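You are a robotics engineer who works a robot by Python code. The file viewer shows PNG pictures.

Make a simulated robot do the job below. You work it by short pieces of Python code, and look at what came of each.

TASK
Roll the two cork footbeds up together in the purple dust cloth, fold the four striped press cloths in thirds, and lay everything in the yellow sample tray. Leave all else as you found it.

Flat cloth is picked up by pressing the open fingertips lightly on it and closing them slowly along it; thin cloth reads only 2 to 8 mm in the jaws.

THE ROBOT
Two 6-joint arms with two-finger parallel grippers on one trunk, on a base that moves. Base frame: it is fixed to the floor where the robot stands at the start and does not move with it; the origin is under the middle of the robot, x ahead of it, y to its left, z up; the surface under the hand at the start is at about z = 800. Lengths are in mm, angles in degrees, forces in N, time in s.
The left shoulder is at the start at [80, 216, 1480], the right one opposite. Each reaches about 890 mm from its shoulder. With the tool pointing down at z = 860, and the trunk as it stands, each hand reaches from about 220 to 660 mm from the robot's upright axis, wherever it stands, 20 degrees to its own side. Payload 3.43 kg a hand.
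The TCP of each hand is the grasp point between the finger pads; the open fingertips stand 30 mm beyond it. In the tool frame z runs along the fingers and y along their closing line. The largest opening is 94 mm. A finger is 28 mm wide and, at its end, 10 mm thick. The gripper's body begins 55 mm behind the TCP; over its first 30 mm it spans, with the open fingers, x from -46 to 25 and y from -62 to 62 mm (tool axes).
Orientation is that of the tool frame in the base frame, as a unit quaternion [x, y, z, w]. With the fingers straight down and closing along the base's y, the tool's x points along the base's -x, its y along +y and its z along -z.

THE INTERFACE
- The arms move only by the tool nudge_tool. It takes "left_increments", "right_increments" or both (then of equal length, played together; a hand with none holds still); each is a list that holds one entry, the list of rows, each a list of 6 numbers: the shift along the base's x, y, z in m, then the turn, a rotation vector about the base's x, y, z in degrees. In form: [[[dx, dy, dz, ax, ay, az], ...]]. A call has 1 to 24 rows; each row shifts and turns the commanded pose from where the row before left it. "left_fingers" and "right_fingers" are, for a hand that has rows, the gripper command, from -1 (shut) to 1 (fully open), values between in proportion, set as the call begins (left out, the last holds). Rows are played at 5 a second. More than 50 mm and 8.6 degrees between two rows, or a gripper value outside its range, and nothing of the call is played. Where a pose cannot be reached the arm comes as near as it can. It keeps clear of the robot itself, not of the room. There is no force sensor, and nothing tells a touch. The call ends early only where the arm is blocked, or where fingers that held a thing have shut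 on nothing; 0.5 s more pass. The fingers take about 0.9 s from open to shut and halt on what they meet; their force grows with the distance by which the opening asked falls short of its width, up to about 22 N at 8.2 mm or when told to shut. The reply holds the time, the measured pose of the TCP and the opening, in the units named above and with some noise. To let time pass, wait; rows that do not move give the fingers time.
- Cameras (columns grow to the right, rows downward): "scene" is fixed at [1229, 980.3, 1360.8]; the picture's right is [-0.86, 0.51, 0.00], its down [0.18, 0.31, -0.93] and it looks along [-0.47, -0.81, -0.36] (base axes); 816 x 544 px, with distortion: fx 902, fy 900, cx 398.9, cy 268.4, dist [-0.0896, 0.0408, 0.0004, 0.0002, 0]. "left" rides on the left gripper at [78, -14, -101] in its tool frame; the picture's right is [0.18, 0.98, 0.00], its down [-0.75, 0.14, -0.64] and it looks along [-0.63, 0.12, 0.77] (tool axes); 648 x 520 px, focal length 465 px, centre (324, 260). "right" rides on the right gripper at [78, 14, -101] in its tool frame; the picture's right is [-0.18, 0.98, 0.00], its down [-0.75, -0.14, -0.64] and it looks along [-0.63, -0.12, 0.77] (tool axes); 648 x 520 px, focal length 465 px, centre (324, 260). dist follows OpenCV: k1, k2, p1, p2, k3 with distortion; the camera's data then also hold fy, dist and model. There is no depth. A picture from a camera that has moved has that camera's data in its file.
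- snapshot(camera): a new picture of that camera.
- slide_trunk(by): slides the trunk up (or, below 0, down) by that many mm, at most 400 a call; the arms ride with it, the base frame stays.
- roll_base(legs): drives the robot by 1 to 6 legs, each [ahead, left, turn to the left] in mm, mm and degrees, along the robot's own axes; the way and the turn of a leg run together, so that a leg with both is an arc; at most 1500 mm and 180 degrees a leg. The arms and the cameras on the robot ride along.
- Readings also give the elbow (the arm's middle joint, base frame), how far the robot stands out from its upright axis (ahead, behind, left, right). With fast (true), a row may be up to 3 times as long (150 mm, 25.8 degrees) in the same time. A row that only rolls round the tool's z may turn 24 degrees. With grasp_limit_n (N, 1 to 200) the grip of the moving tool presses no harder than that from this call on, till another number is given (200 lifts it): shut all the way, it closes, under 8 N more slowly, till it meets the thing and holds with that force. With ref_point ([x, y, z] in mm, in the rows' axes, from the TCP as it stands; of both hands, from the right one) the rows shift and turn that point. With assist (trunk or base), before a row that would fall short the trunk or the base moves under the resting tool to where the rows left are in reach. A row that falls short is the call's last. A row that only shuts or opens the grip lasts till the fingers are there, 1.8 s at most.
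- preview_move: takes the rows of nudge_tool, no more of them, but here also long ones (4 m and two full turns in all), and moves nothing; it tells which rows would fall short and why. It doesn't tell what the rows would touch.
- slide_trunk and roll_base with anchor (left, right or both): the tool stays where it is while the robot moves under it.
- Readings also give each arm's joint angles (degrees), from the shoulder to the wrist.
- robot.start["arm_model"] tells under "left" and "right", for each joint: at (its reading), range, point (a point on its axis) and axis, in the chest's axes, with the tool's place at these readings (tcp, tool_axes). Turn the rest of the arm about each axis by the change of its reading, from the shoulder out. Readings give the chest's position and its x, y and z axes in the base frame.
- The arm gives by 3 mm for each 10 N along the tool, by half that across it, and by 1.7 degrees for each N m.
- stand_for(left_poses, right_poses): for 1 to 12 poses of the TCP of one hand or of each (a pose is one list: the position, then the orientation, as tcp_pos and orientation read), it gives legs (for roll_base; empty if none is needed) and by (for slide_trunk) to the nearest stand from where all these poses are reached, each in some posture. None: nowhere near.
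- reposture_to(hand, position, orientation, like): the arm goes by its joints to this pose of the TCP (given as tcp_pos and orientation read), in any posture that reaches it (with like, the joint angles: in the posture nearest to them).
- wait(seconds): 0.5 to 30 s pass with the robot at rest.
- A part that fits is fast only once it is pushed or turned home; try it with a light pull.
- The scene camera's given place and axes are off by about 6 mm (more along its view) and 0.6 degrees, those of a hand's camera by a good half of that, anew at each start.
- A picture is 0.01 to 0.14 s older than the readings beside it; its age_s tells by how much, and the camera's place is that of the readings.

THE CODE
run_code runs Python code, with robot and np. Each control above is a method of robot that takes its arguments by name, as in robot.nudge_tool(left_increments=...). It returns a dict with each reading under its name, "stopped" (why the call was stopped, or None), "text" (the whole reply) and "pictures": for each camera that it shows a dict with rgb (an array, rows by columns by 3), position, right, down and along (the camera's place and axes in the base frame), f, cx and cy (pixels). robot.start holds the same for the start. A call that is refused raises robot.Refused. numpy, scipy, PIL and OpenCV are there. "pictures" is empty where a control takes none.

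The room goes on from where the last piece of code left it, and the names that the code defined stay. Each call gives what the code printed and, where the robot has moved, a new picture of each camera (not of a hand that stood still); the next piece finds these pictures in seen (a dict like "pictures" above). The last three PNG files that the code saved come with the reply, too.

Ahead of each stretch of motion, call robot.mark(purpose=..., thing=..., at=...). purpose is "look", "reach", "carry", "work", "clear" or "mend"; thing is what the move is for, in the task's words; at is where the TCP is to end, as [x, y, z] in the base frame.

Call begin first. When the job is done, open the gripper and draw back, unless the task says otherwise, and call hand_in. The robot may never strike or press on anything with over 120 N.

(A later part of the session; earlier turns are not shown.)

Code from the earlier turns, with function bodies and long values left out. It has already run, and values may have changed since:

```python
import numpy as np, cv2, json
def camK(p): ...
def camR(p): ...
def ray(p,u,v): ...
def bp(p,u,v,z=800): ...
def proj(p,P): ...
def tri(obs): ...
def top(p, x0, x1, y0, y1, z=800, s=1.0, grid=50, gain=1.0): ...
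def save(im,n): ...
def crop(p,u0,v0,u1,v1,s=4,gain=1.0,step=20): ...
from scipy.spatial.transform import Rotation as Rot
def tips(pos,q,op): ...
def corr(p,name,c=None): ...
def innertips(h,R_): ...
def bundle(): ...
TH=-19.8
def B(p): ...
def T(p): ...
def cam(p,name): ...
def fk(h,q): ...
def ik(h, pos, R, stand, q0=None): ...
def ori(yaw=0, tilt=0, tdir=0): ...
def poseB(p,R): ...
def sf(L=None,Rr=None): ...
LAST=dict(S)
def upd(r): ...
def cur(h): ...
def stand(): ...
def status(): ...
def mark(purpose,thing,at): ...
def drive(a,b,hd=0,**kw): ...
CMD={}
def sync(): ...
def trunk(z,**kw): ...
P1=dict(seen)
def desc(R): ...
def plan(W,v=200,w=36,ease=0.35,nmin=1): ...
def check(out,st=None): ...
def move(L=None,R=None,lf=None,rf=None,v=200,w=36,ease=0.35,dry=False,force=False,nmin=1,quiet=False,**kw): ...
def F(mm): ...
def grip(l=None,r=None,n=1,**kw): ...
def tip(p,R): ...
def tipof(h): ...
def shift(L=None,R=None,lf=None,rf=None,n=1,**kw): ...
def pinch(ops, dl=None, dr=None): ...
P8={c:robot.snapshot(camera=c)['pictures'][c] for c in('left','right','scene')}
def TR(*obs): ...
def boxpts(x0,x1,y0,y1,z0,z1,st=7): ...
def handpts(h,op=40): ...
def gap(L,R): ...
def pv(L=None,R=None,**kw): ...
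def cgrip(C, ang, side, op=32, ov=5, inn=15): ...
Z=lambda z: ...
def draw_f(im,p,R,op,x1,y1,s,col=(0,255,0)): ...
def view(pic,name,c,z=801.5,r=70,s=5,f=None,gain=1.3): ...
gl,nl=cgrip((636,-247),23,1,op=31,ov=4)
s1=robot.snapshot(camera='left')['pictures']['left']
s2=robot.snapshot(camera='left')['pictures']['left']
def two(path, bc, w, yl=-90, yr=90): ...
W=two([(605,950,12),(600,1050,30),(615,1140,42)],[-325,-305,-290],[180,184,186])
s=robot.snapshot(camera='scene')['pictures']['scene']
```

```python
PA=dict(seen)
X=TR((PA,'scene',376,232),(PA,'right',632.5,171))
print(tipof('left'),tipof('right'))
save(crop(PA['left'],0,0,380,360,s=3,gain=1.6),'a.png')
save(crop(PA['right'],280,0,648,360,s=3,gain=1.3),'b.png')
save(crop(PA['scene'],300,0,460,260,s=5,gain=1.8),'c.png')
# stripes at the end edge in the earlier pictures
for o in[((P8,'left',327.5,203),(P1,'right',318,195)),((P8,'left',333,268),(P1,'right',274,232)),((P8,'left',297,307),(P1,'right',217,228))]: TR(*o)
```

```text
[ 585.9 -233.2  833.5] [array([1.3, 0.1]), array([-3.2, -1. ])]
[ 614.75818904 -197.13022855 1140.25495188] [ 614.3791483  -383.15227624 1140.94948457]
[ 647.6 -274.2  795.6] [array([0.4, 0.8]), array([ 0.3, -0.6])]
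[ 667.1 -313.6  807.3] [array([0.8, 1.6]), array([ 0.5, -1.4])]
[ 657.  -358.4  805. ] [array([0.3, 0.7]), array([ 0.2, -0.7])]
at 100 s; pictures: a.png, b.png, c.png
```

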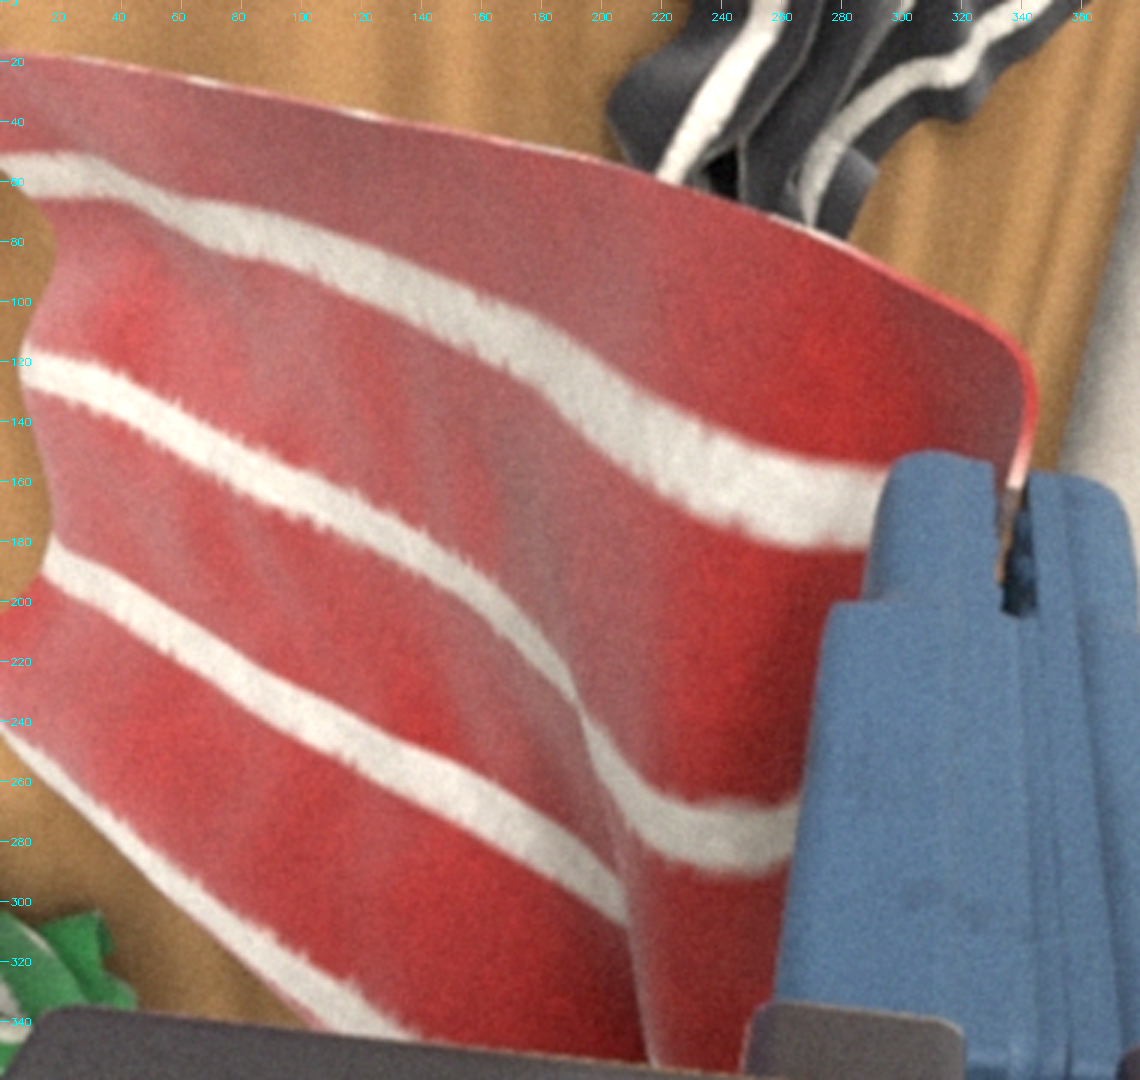

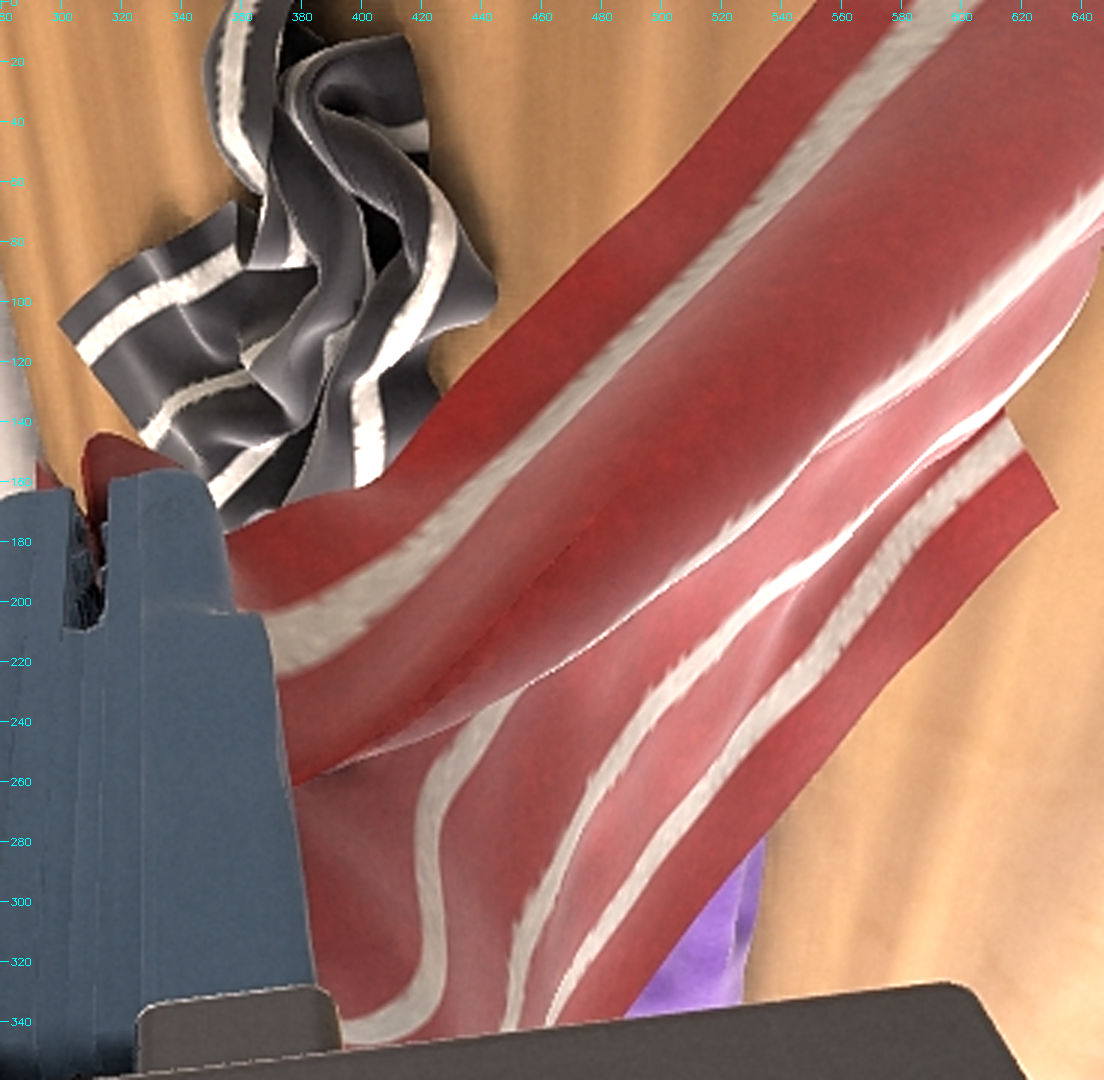

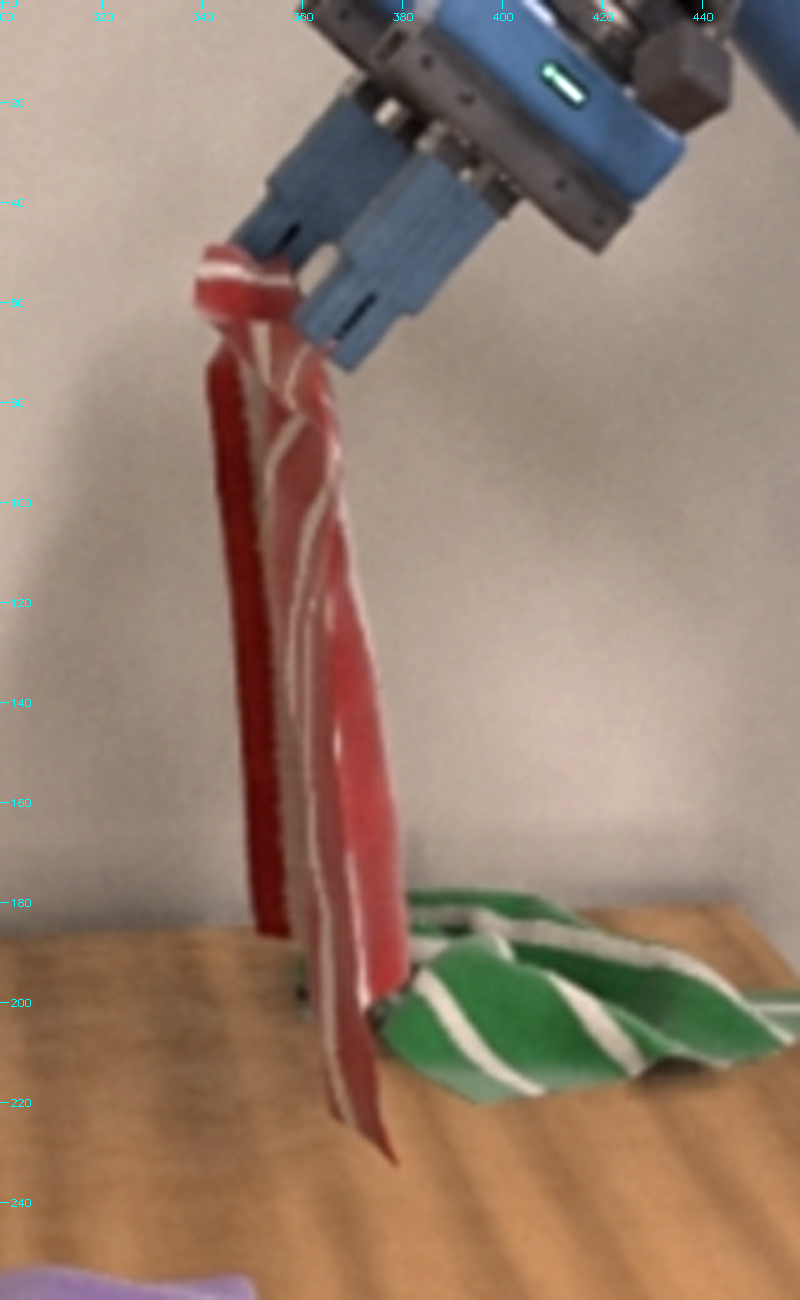

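```python
def sf(L=None,Rr=None):
    kw={}
    if L: kw['left_poses']=L
    if Rr: kw['right_poses']=Rr
    r=robot.stand_for(**kw)
    if r['legs'] is None: return None
    x=np.array(LAST['robot x, y, heading'][:2]);h=LAST['robot x, y, heading'][2]
    for l in r['legs']:
        x=x+Rot.from_euler('z',h,degrees=True).as_matrix()[:2,:2]@np.array(l[:2]);h+=l[2]
    return T([*x,0])[:2].round(0).tolist(),round(h-TH),r['by']
for a in(700,760,820,870):
  for b in(150,250,350,450,550):
    print(a,b,'both',sf([poseB([a,b+200,850],ori(-90))],[poseB([a,b-200,850],ori(90))]),'right',sf(None,[poseB([a+60,b-100,850],ori(0))]))
```

```text
700 150 both ([231.0, -35.0], 0, -100.0) right ([231.0, 40.0], 0, -200.0)
700 250 both ([156.0, 115.0], 0, -200.0) right ([156.0, 40.0], 30, -200.0)
700 350 both ([156.0, 115.0], 0, -200.0) right ([156.0, -35.0], 60, -200.0)
700 450 both None right ([156.0, 40.0], 60, -200.0)
700 550 both ([156.0, 790.0], 0, -200.0) right ([156.0, 40.0], 90, -200.0)
760 150 both ([231.0, -35.0], 0, -200.0) right ([156.0, -110.0], 60, -200.0)
760 250 both ([231.0, 40.0], 0, -200.0) right ([156.0, -35.0], 60, -200.0)
760 350 both None right ([156.0, 40.0], 60, -200.0)
760 450 both None right ([156.0, 115.0], 60, -200.0)
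760 550 both None right ([156.0, 115.0], 90, -200.0)
820 150 both ([231.0, 40.0], 0, -200.0) right ([156.0, 40.0], 60, -200.0)
820 250 both ([231.0, 40.0], 0, -200.0) right ([156.0, 115.0], 60, -200.0)
820 350 both None right ([156.0, 115.0], 60, -200.0)
820 450 both None right ([156.0, 115.0], 90, -200.0)
820 550 both None right None
870 150 both None right ([156.0, 40.0], 60, -200.0)
870 250 both None right ([156.0, -35.0], 60, -300.0)
870 350 both None right ([156.0, 40.0], 60, -300.0)
870 450 both None right None
870 550 both None right None
at 104 s; pictures: scene
```

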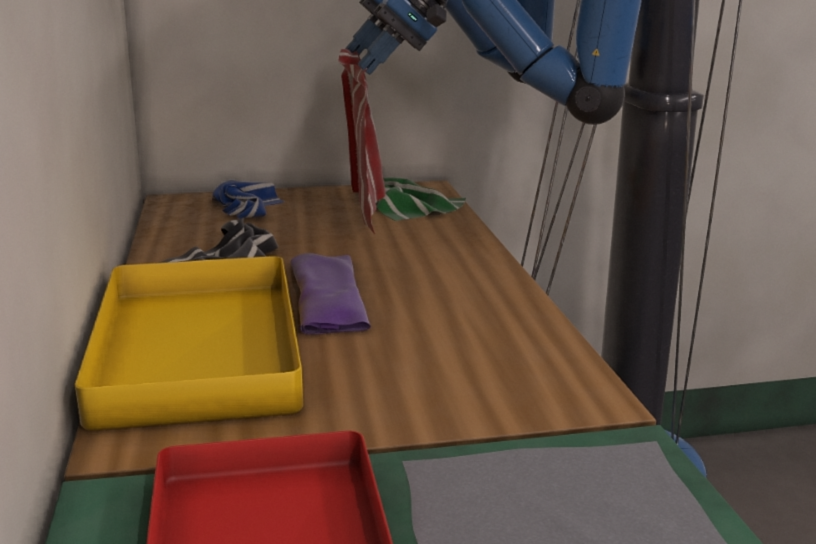

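```python
def two(path,bc,w,dzr=0,yl=-90,yr=90,dar=0):
    n=len(path); bc=np.broadcast_to(bc,n); w=np.broadcast_to(w,n); dzr=np.broadcast_to(dzr,n); dar=np.broadcast_to(dar,n)
    return dict(L=[tip([a,b+x/2,z],ori(yl,t,0)) for (a,z,t),b,x in zip(path,bc,w)],R=[tip([a+da,b-x/2,z+dz],ori(yr,t,0)) for (a,z,t),b,x,dz,da in zip(path,bc,w,dzr,dar)])
for p in [tip([605,395,1130],ori(-90,40,0)),tip([400,395,900],ori(-90,5,0)),tip([595,395,801],ori(-90))]: print(ik('left',*p,(150,90,12,1475))[:2])
for p in [tip([605,200,1110],ori(90,40,0)),tip([400,200,880],ori(90,5,0)),tip([595,200,801],ori(90))]: print(ik('right',*p,(150,90,12,1475))[:2])
mark('work','red press cloth',[585,395,1160])
move(**two([(612,1155,42)],-262,196,dzr=-18),v=100)
drive(150,88,12); status()
```

```text
(array([   3.94955353,   -1.04064947,  135.89153372,   10.23287556,  -95.88209978, -101.29334836]), np.float64(1.3948746423938983e-10))
(array([   9.51463964,  -23.18053535,  120.99775594,    1.83376565,  -93.18376773, -111.34302981]), np.float64(1.2802306739898969e-11))
(array([  -1.35970152,   12.24551797,   67.48609009,    0.00065233,  -79.75300088, -100.64524068]), np.float64(4.990760084995425e-09))
(array([ -47.24209203,    7.35467538,  121.29923776,  -34.49719881, -102.82461847,  -46.50664454]), np.float64(5.822844151059808e-08))
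(array([-58.68178249,  -5.38398719, 102.59989956,  -4.72927377, -95.54471472, -19.8413187 ]), np.float64(3.2137571475193973e-11))
(array([-31.37032844,  16.87466189,  60.95193661,   0.00642373, -77.83547824, -46.62795435]), np.float64(5.769386044903957e-13))
left at [ 591.  -165.  1177.5] err [-0.9 -1.   0.2] (-90.1, 42.1, 0) open 1.8
right at [ 591.2 -360.3 1160. ] err [-0.7 -0.3  0.7] (90.2, 42.0, 0) open 2.2
left [ 552.9  280.4 1177.1] (-77.9, 42.1, 12) open 1.8 q [-28.7, -3.0, 0.0, 142.9, -19.0, -100.7, -71.9]
right [ 593.7   88.8 1160.1] (102.3, 42.0, 12) open 2.2 q [-27.5, -6.0, 0.0, 141.8, -18.2, -96.8, -70.9]
stand [ 145.8   95.1   12.5 1474.8] clock 107.8
at 108 s; pictures: scene, right, left
```

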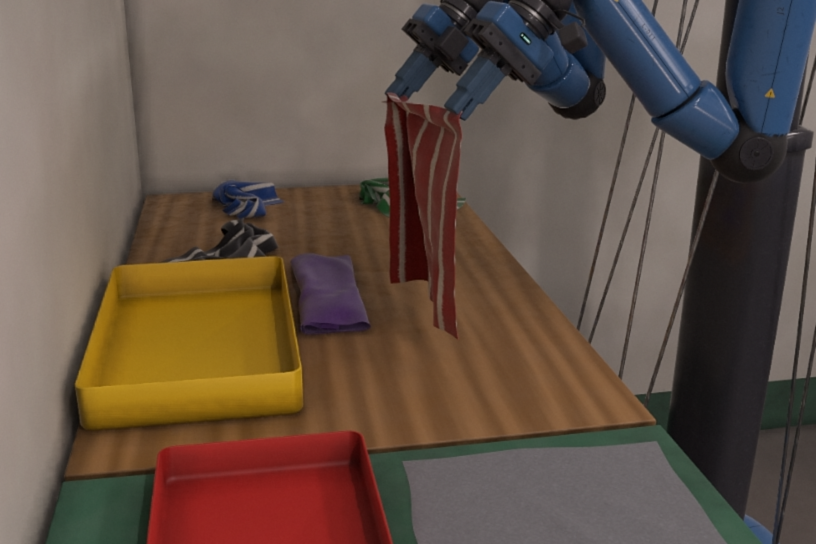

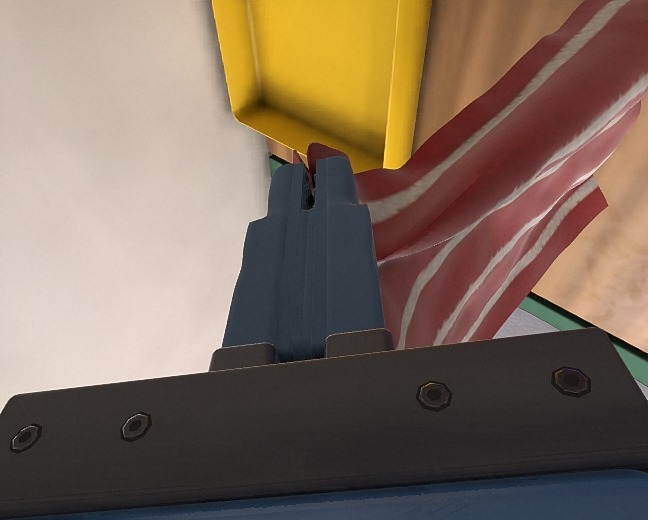

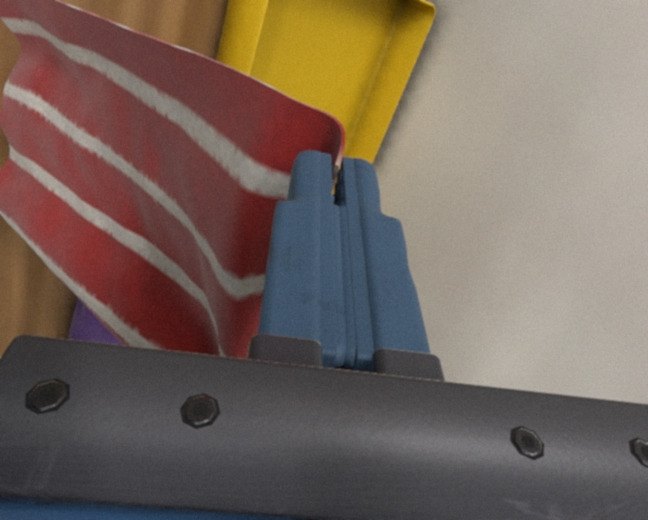

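```python
PA=dict(seen)
save(crop(PA['scene'],360,60,520,350,s=4,gain=1.9),'a.png')
im=crop(PA['scene'],370,70,490,150,s=10,gain=1.9,step=10)
u=proj(cam(PA['scene'],'scene'),[tipof('left'),tipof('right')])
cv2.line(im,tuple(((u[0]-[370,70]+.5)*10).astype(int).tolist()),tuple(((u[1]-[370,70]+.5)*10).astype(int).tolist()),(0,255,0),1)
save(im,'b.png')
TR((PA,'scene',457.5,337),(PA,'right',607,204))
```

```text
[555.  257.8 843.8] [array([-0.5,  0. ]), array([0.8, 0.5])]
at 108 s; pictures: a.png, b.png
```

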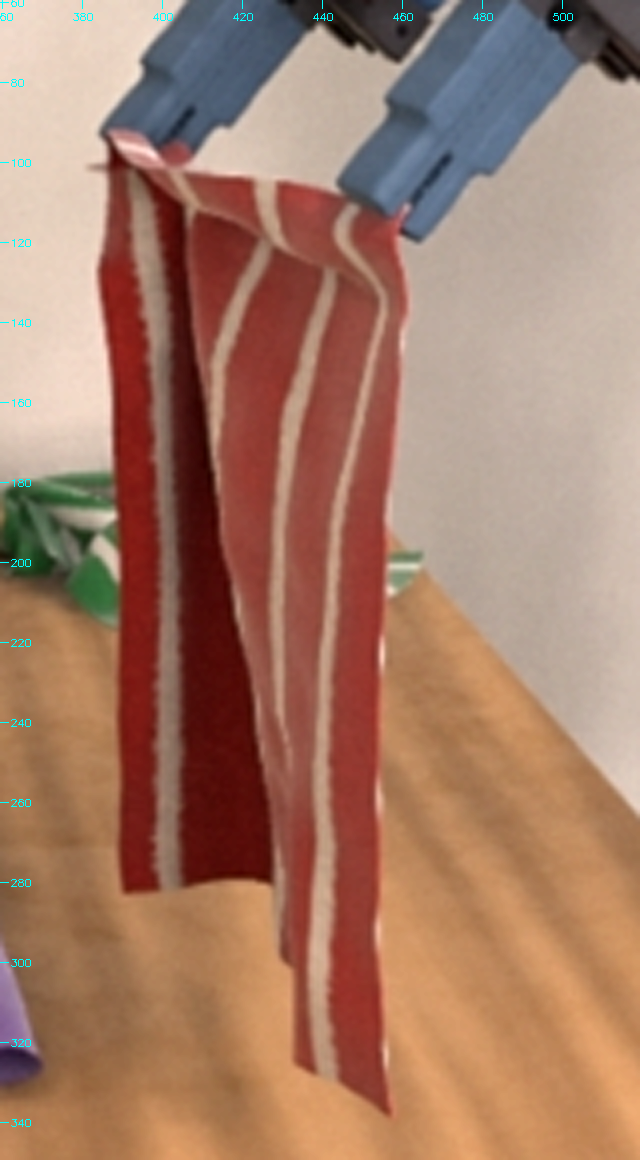

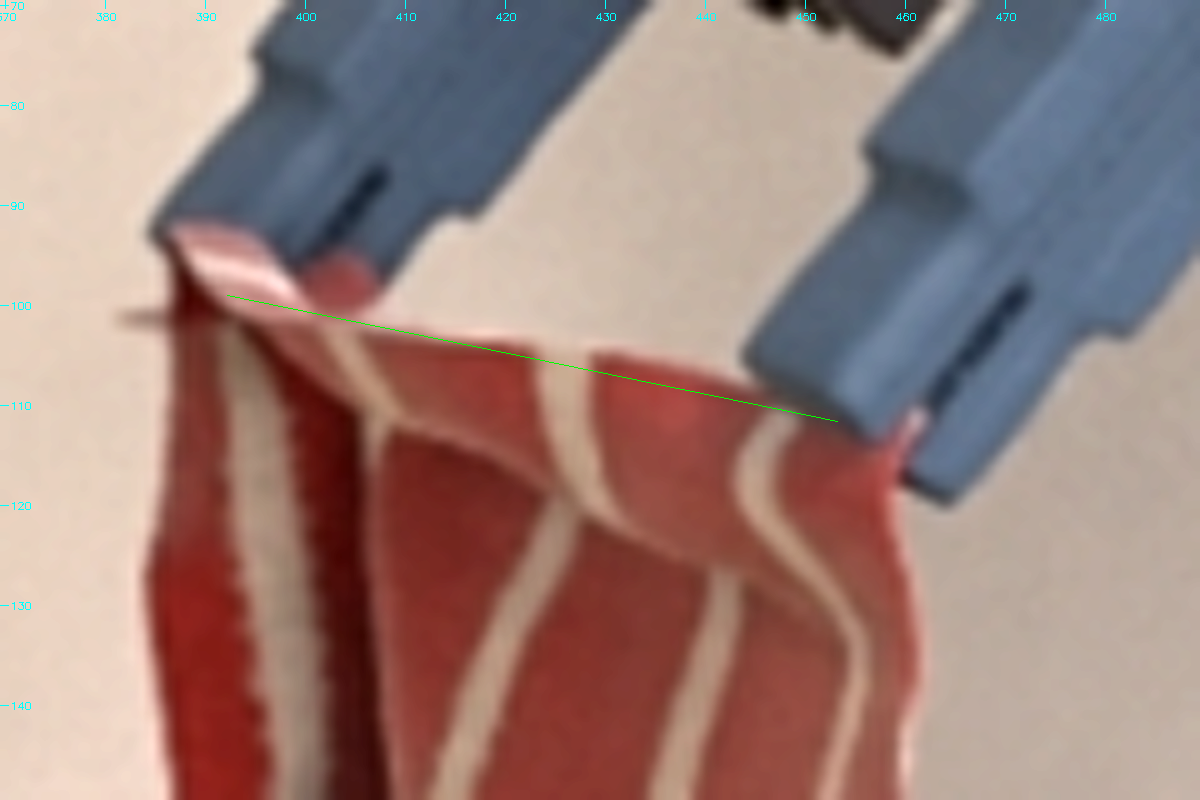

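```python
W=two([(680,1150,42),(728,1120,42),(690,1075,38),(520,915,15),(460,897,8),(400,895,5)],[270,300,300,300,300,300],196,dzr=-17)
W['L'][0]=tip([676,368,1150],ori(-87,42,3)); W['R'][0]=tip([686,172,1133],ori(93,42,3))
pv(**W,v=[200,130,130,180,140,120])
move(**W,v=[200,130,130,180,140,120])
PA={c:robot.snapshot(camera=c)['pictures'][c] for c in('scene',)}
save(crop(PA['scene'],360,200,660,440,s=4,gain=1.7),'a.png')
save(top(cam(PA['scene'],'scene'),340,780,130,470,z=801,s=2.2,grid=20,gain=1.6),'b.png')
```

```text
rows 21 gaps [96, 95, 96, 96, 96, 96, 96, 96, 96, 96, 96] 96
min b {'left': 198, 'right': -34}
every row is in reach
left at [397.6 393.6 925.4] err [ 0.2 -4.4  0.5] (-90.0, 5.2, 3) open 1.8
right at [397.4 197.7 907.6] err [ 0.  -4.3 -0.3] (89.7, 5.0, 4) open 2.2
at 117 s; pictures: scene, right, left, a.png, b.png
```

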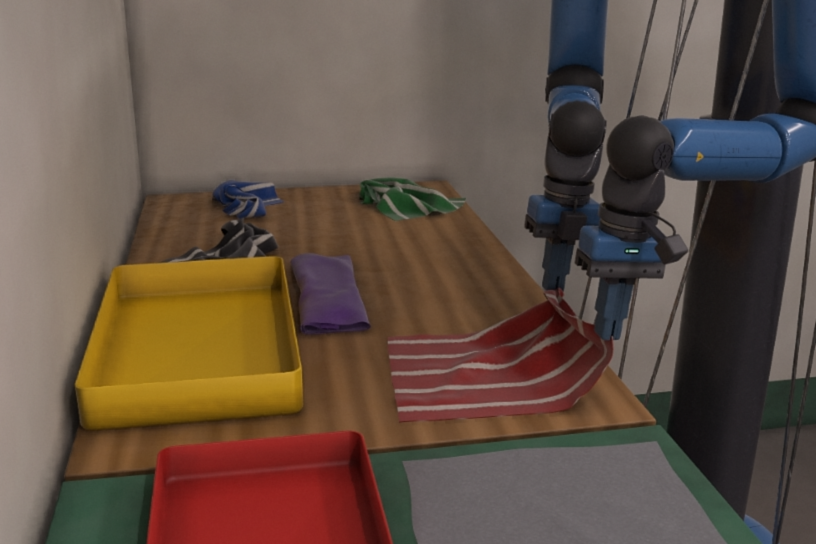

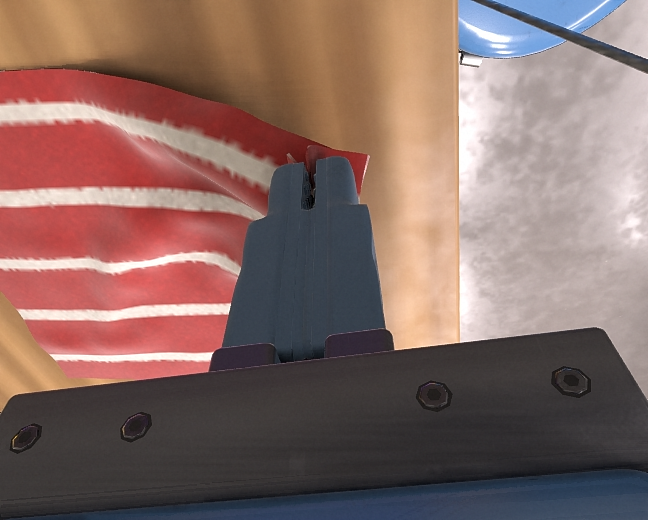

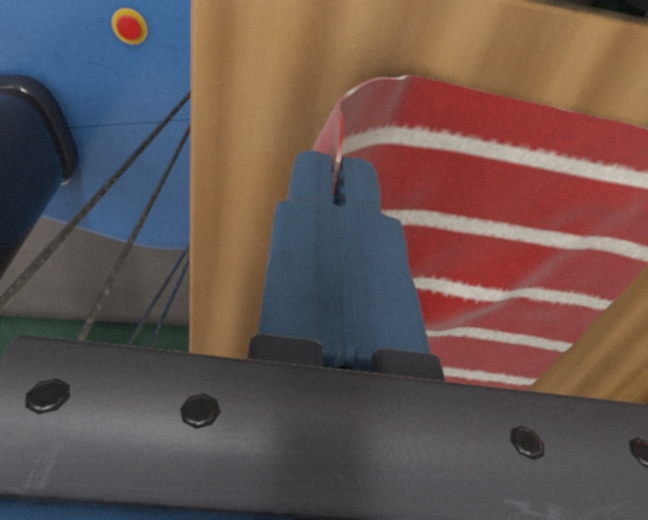

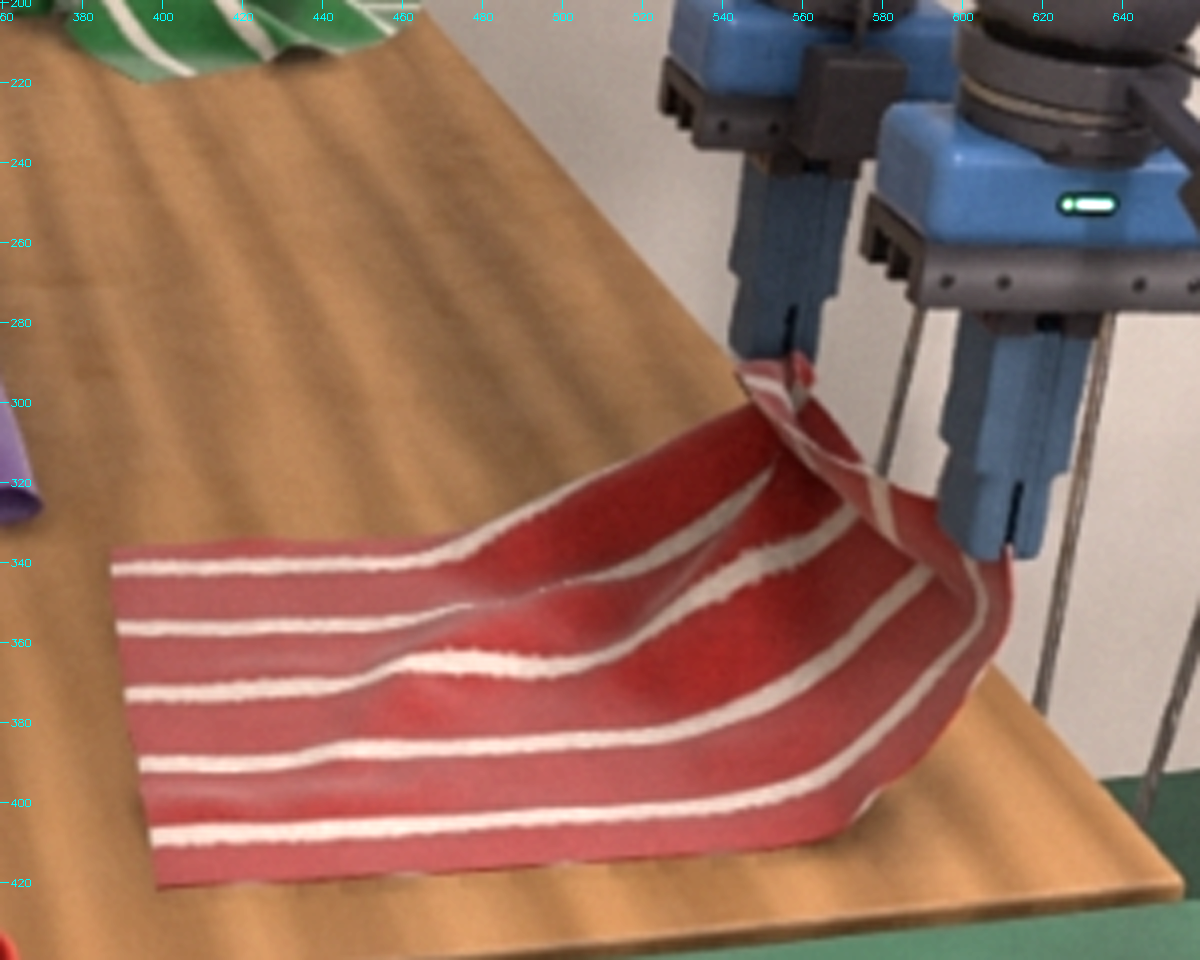

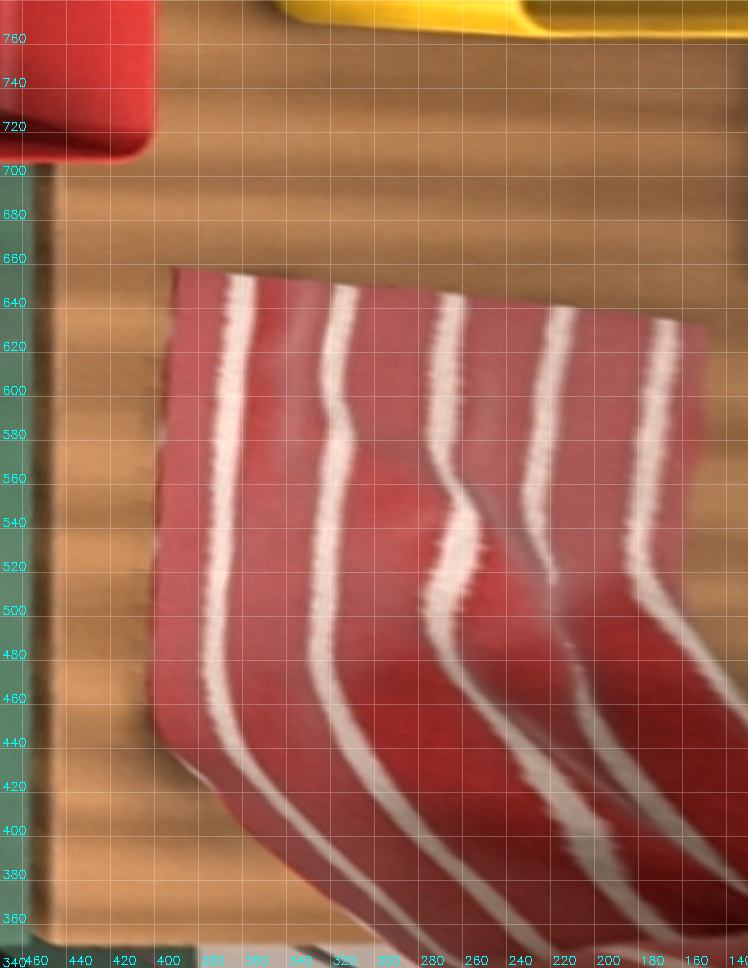

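```python
PA=dict(seen); status(); print(LAST['robot x, y, heading'])
save(crop(PA['right'],150,40,420,300,s=4,gain=1.1),'a.png')
save(crop(PA['scene'],510,270,640,380,s=9,gain=1.9,step=10),'b.png')
print(TR((PA,'scene',561,299),(PA,'right',369,155)))
save(np.hstack([top(cam(PA[c],c),340,700,100,460,z=801,s=2.2,grid=20,gain=1.2) for c in('left','right')]),'c.png')
```

```text
left [397.6 393.6 925.4] (-90.0, 5.2, 3) open 1.8 q [8.0, -22.6, 0.0, 119.9, 1.5, -92.3, -110.3]
right [397.4 197.7 907.6] (89.7, 5.0, 4) open 2.2 q [-57.7, -5.9, 0.0, 102.8, -4.7, -94.8, -20.1]
stand [ 146.2   89.9   12.5 1474.9] clock 116.7
[166.0, 33.2, -7.3]
[384.9 193.8 859.9] [array([ 0.6, -0. ]), array([-2.4, -0.5])]
[384.87336982 193.82471281 859.94670243]
at 117 s; pictures: a.png, b.png, c.png
```

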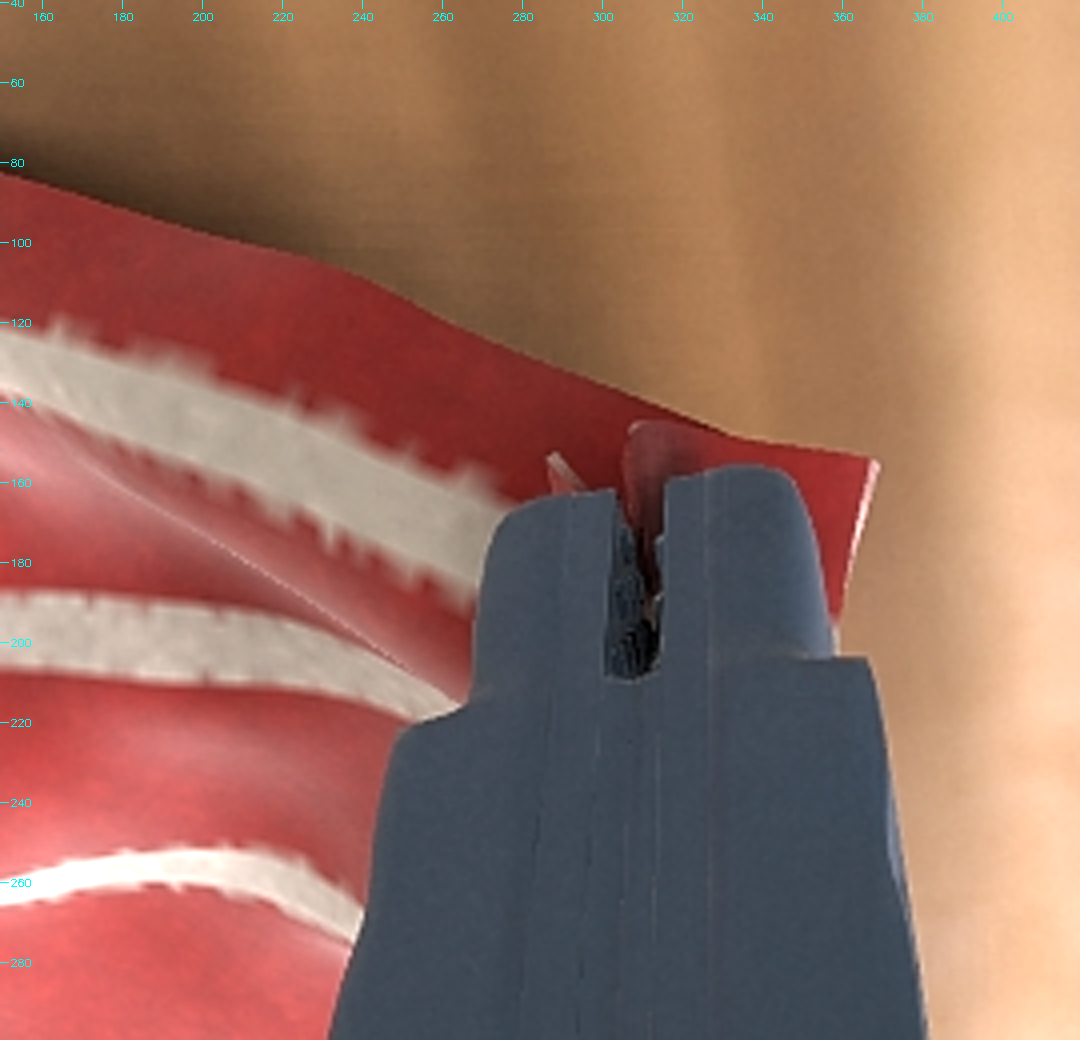

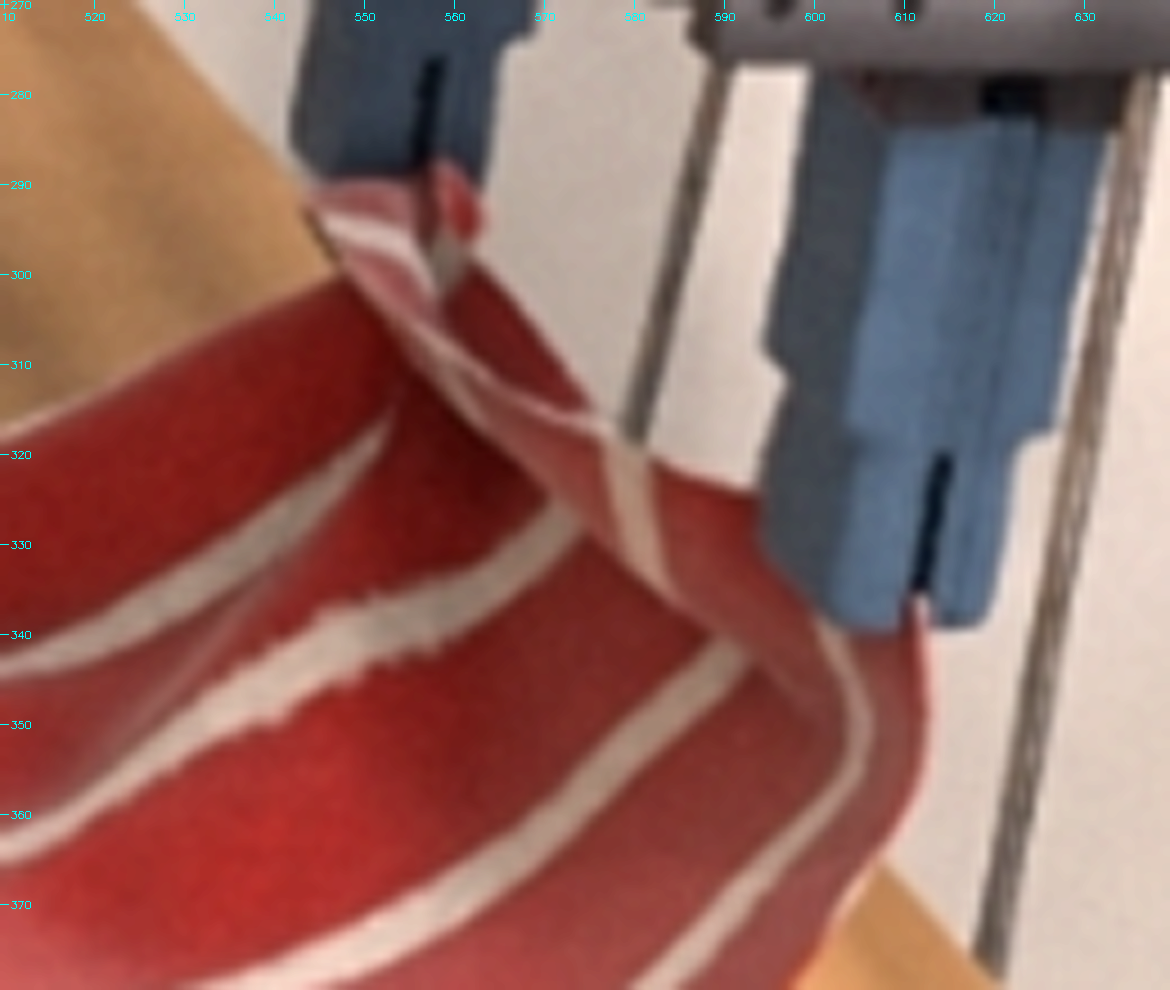

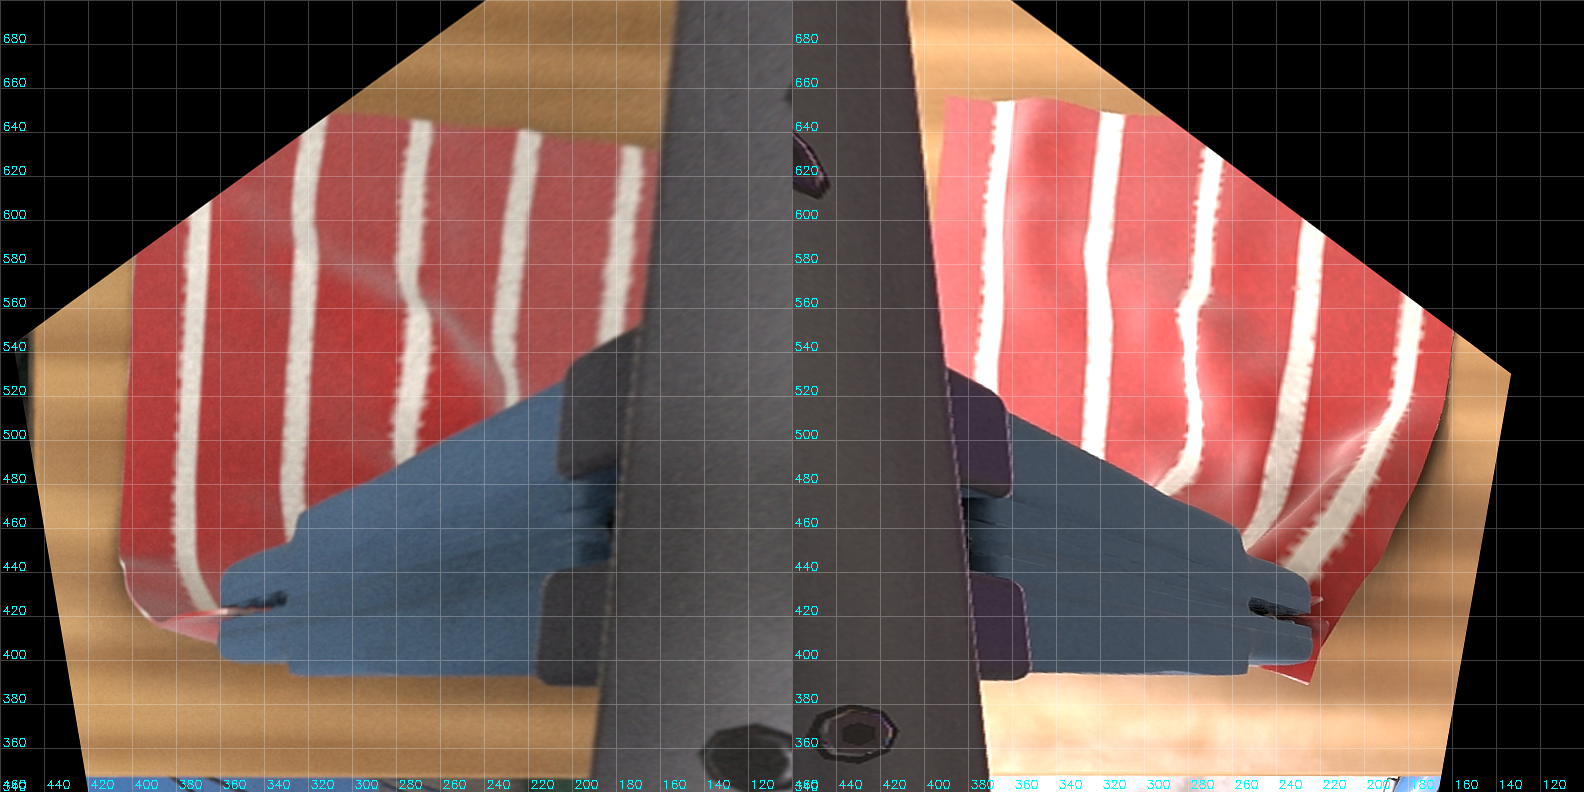

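```python
def resync(h=('left','right')):
    for k in h: CMD[k]=cur(k)
resync()
mark('work','red press cloth',[538,384,838])
Lp=[(412,391,888),(455,388,888),(502,386,868),(529,384,835),(538,383,809)]
Rp=[(396,190,862),(422,186,860),(460,183,846),(482,181,825),(490,180,809)]
yl=[-91,-92,-93,-94,-95]; tl=[3,0,0,0,0]
W=dict(L=[tip(p,ori(y,t,0)) for p,y,t in zip(Lp,yl,tl)],R=[tip(p,ori(y+180,t,0)) for p,y,t in zip(Rp,yl,tl)])
move(**W,v=[60,90,100,90,60])
PA={c:robot.snapshot(camera=c)['pictures'][c] for c in('scene',)}
save(crop(PA['scene'],360,260,620,440,s=5,gain=1.7),'a.png')
save(top(cam(PA['scene'],'scene'),340,780,130,470,z=801,s=2.2,grid=20,gain=1.6),'b.png')
```

```text
left at [537.8 383.  840.3] err [-0.2  0.   1.3] (-95.1, 0.5, -128) open 2.2
right at [490.2 179.8 839.5] err [ 0.2 -0.2  0.5] (85.1, 0.3, -64) open 2.2
at 120 s; pictures: scene, right, left, a.png, b.png
```

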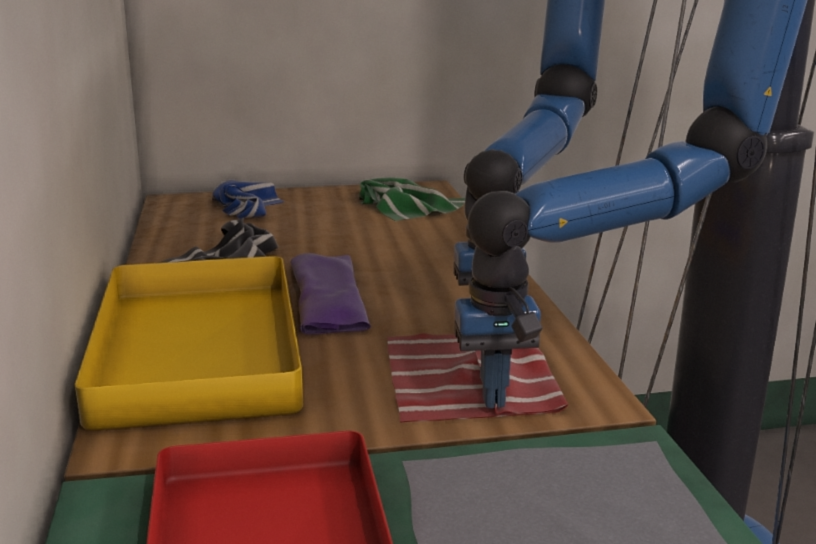

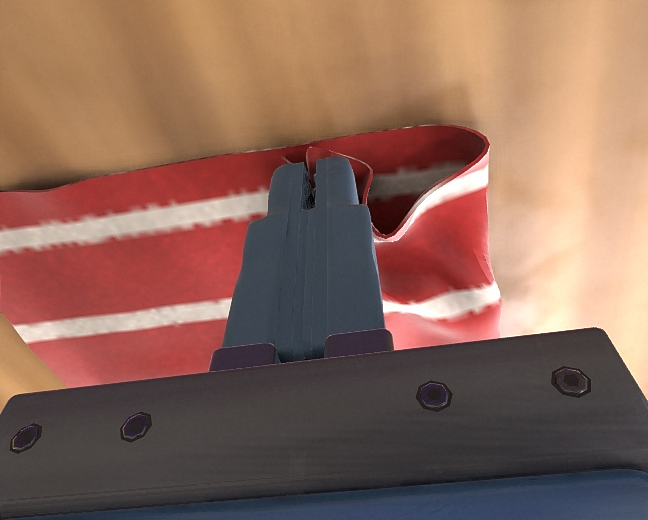

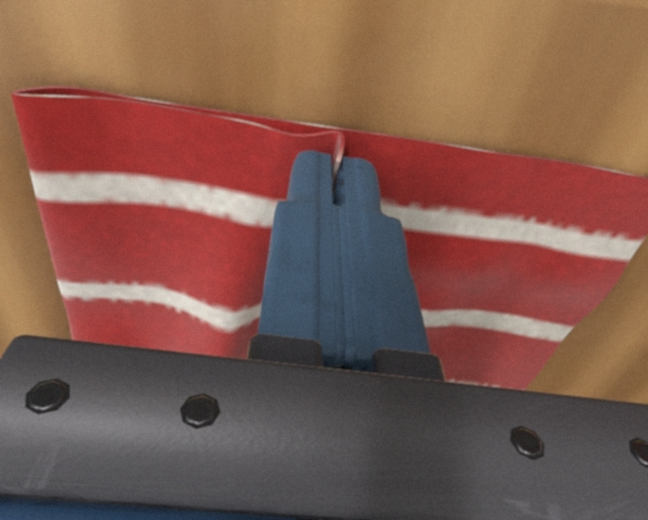

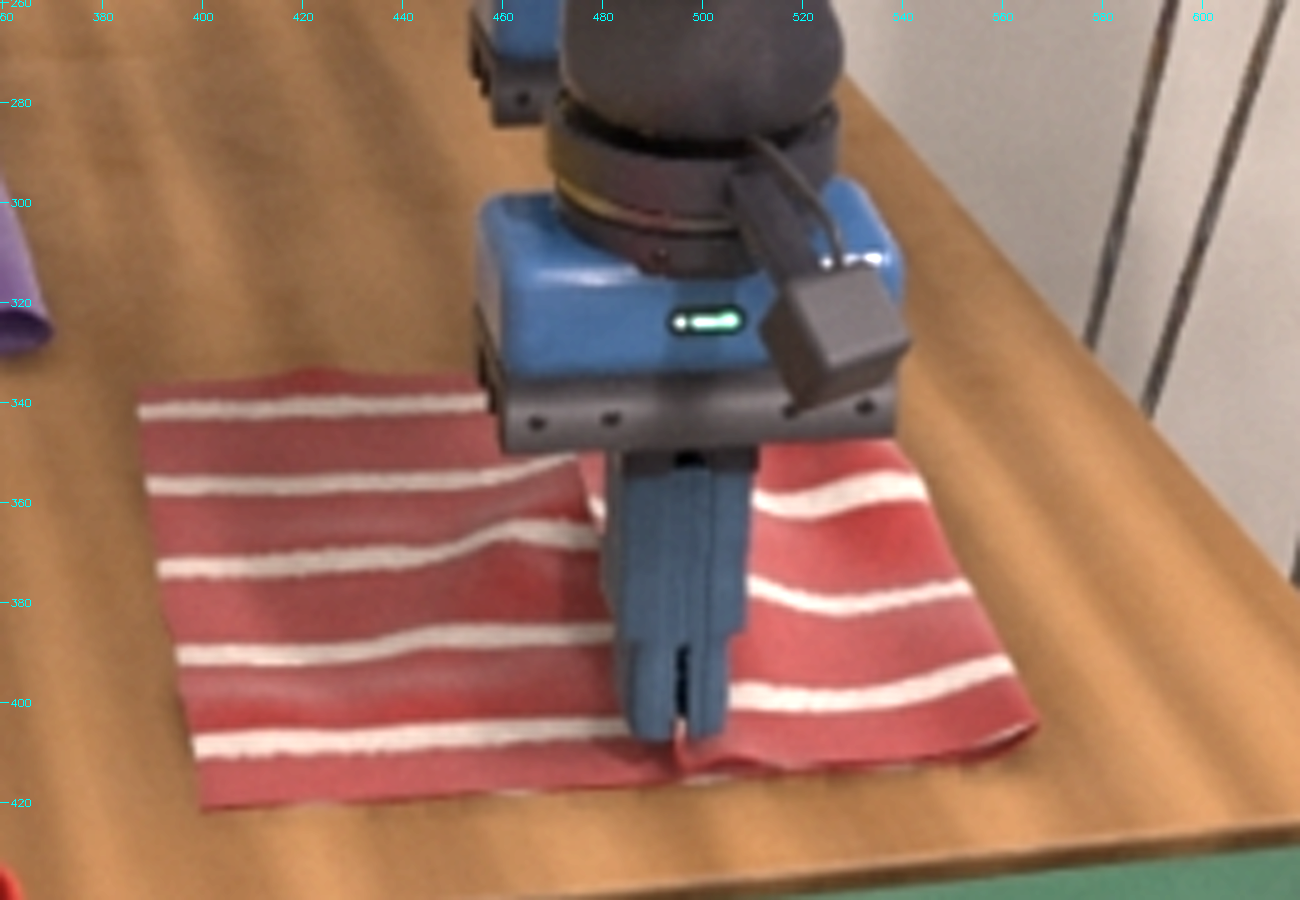

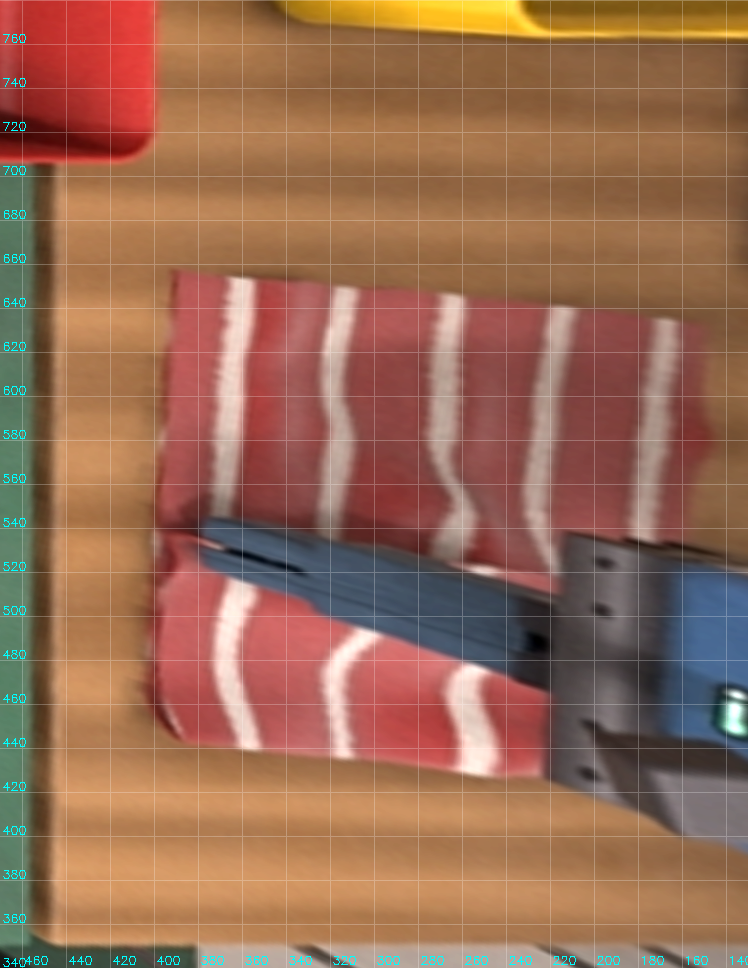

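```python
PA=dict(seen)
save(np.hstack([top(cam(PA['left'],'left'),400,680,240,440,z=803,s=3.5,grid=20,gain=1.3),top(cam(PA['right'],'right'),400,680,120,320,z=803,s=3.5,grid=20,gain=1.1)]),'c.png')
```

```text
at 120 s; pictures: c.png
```

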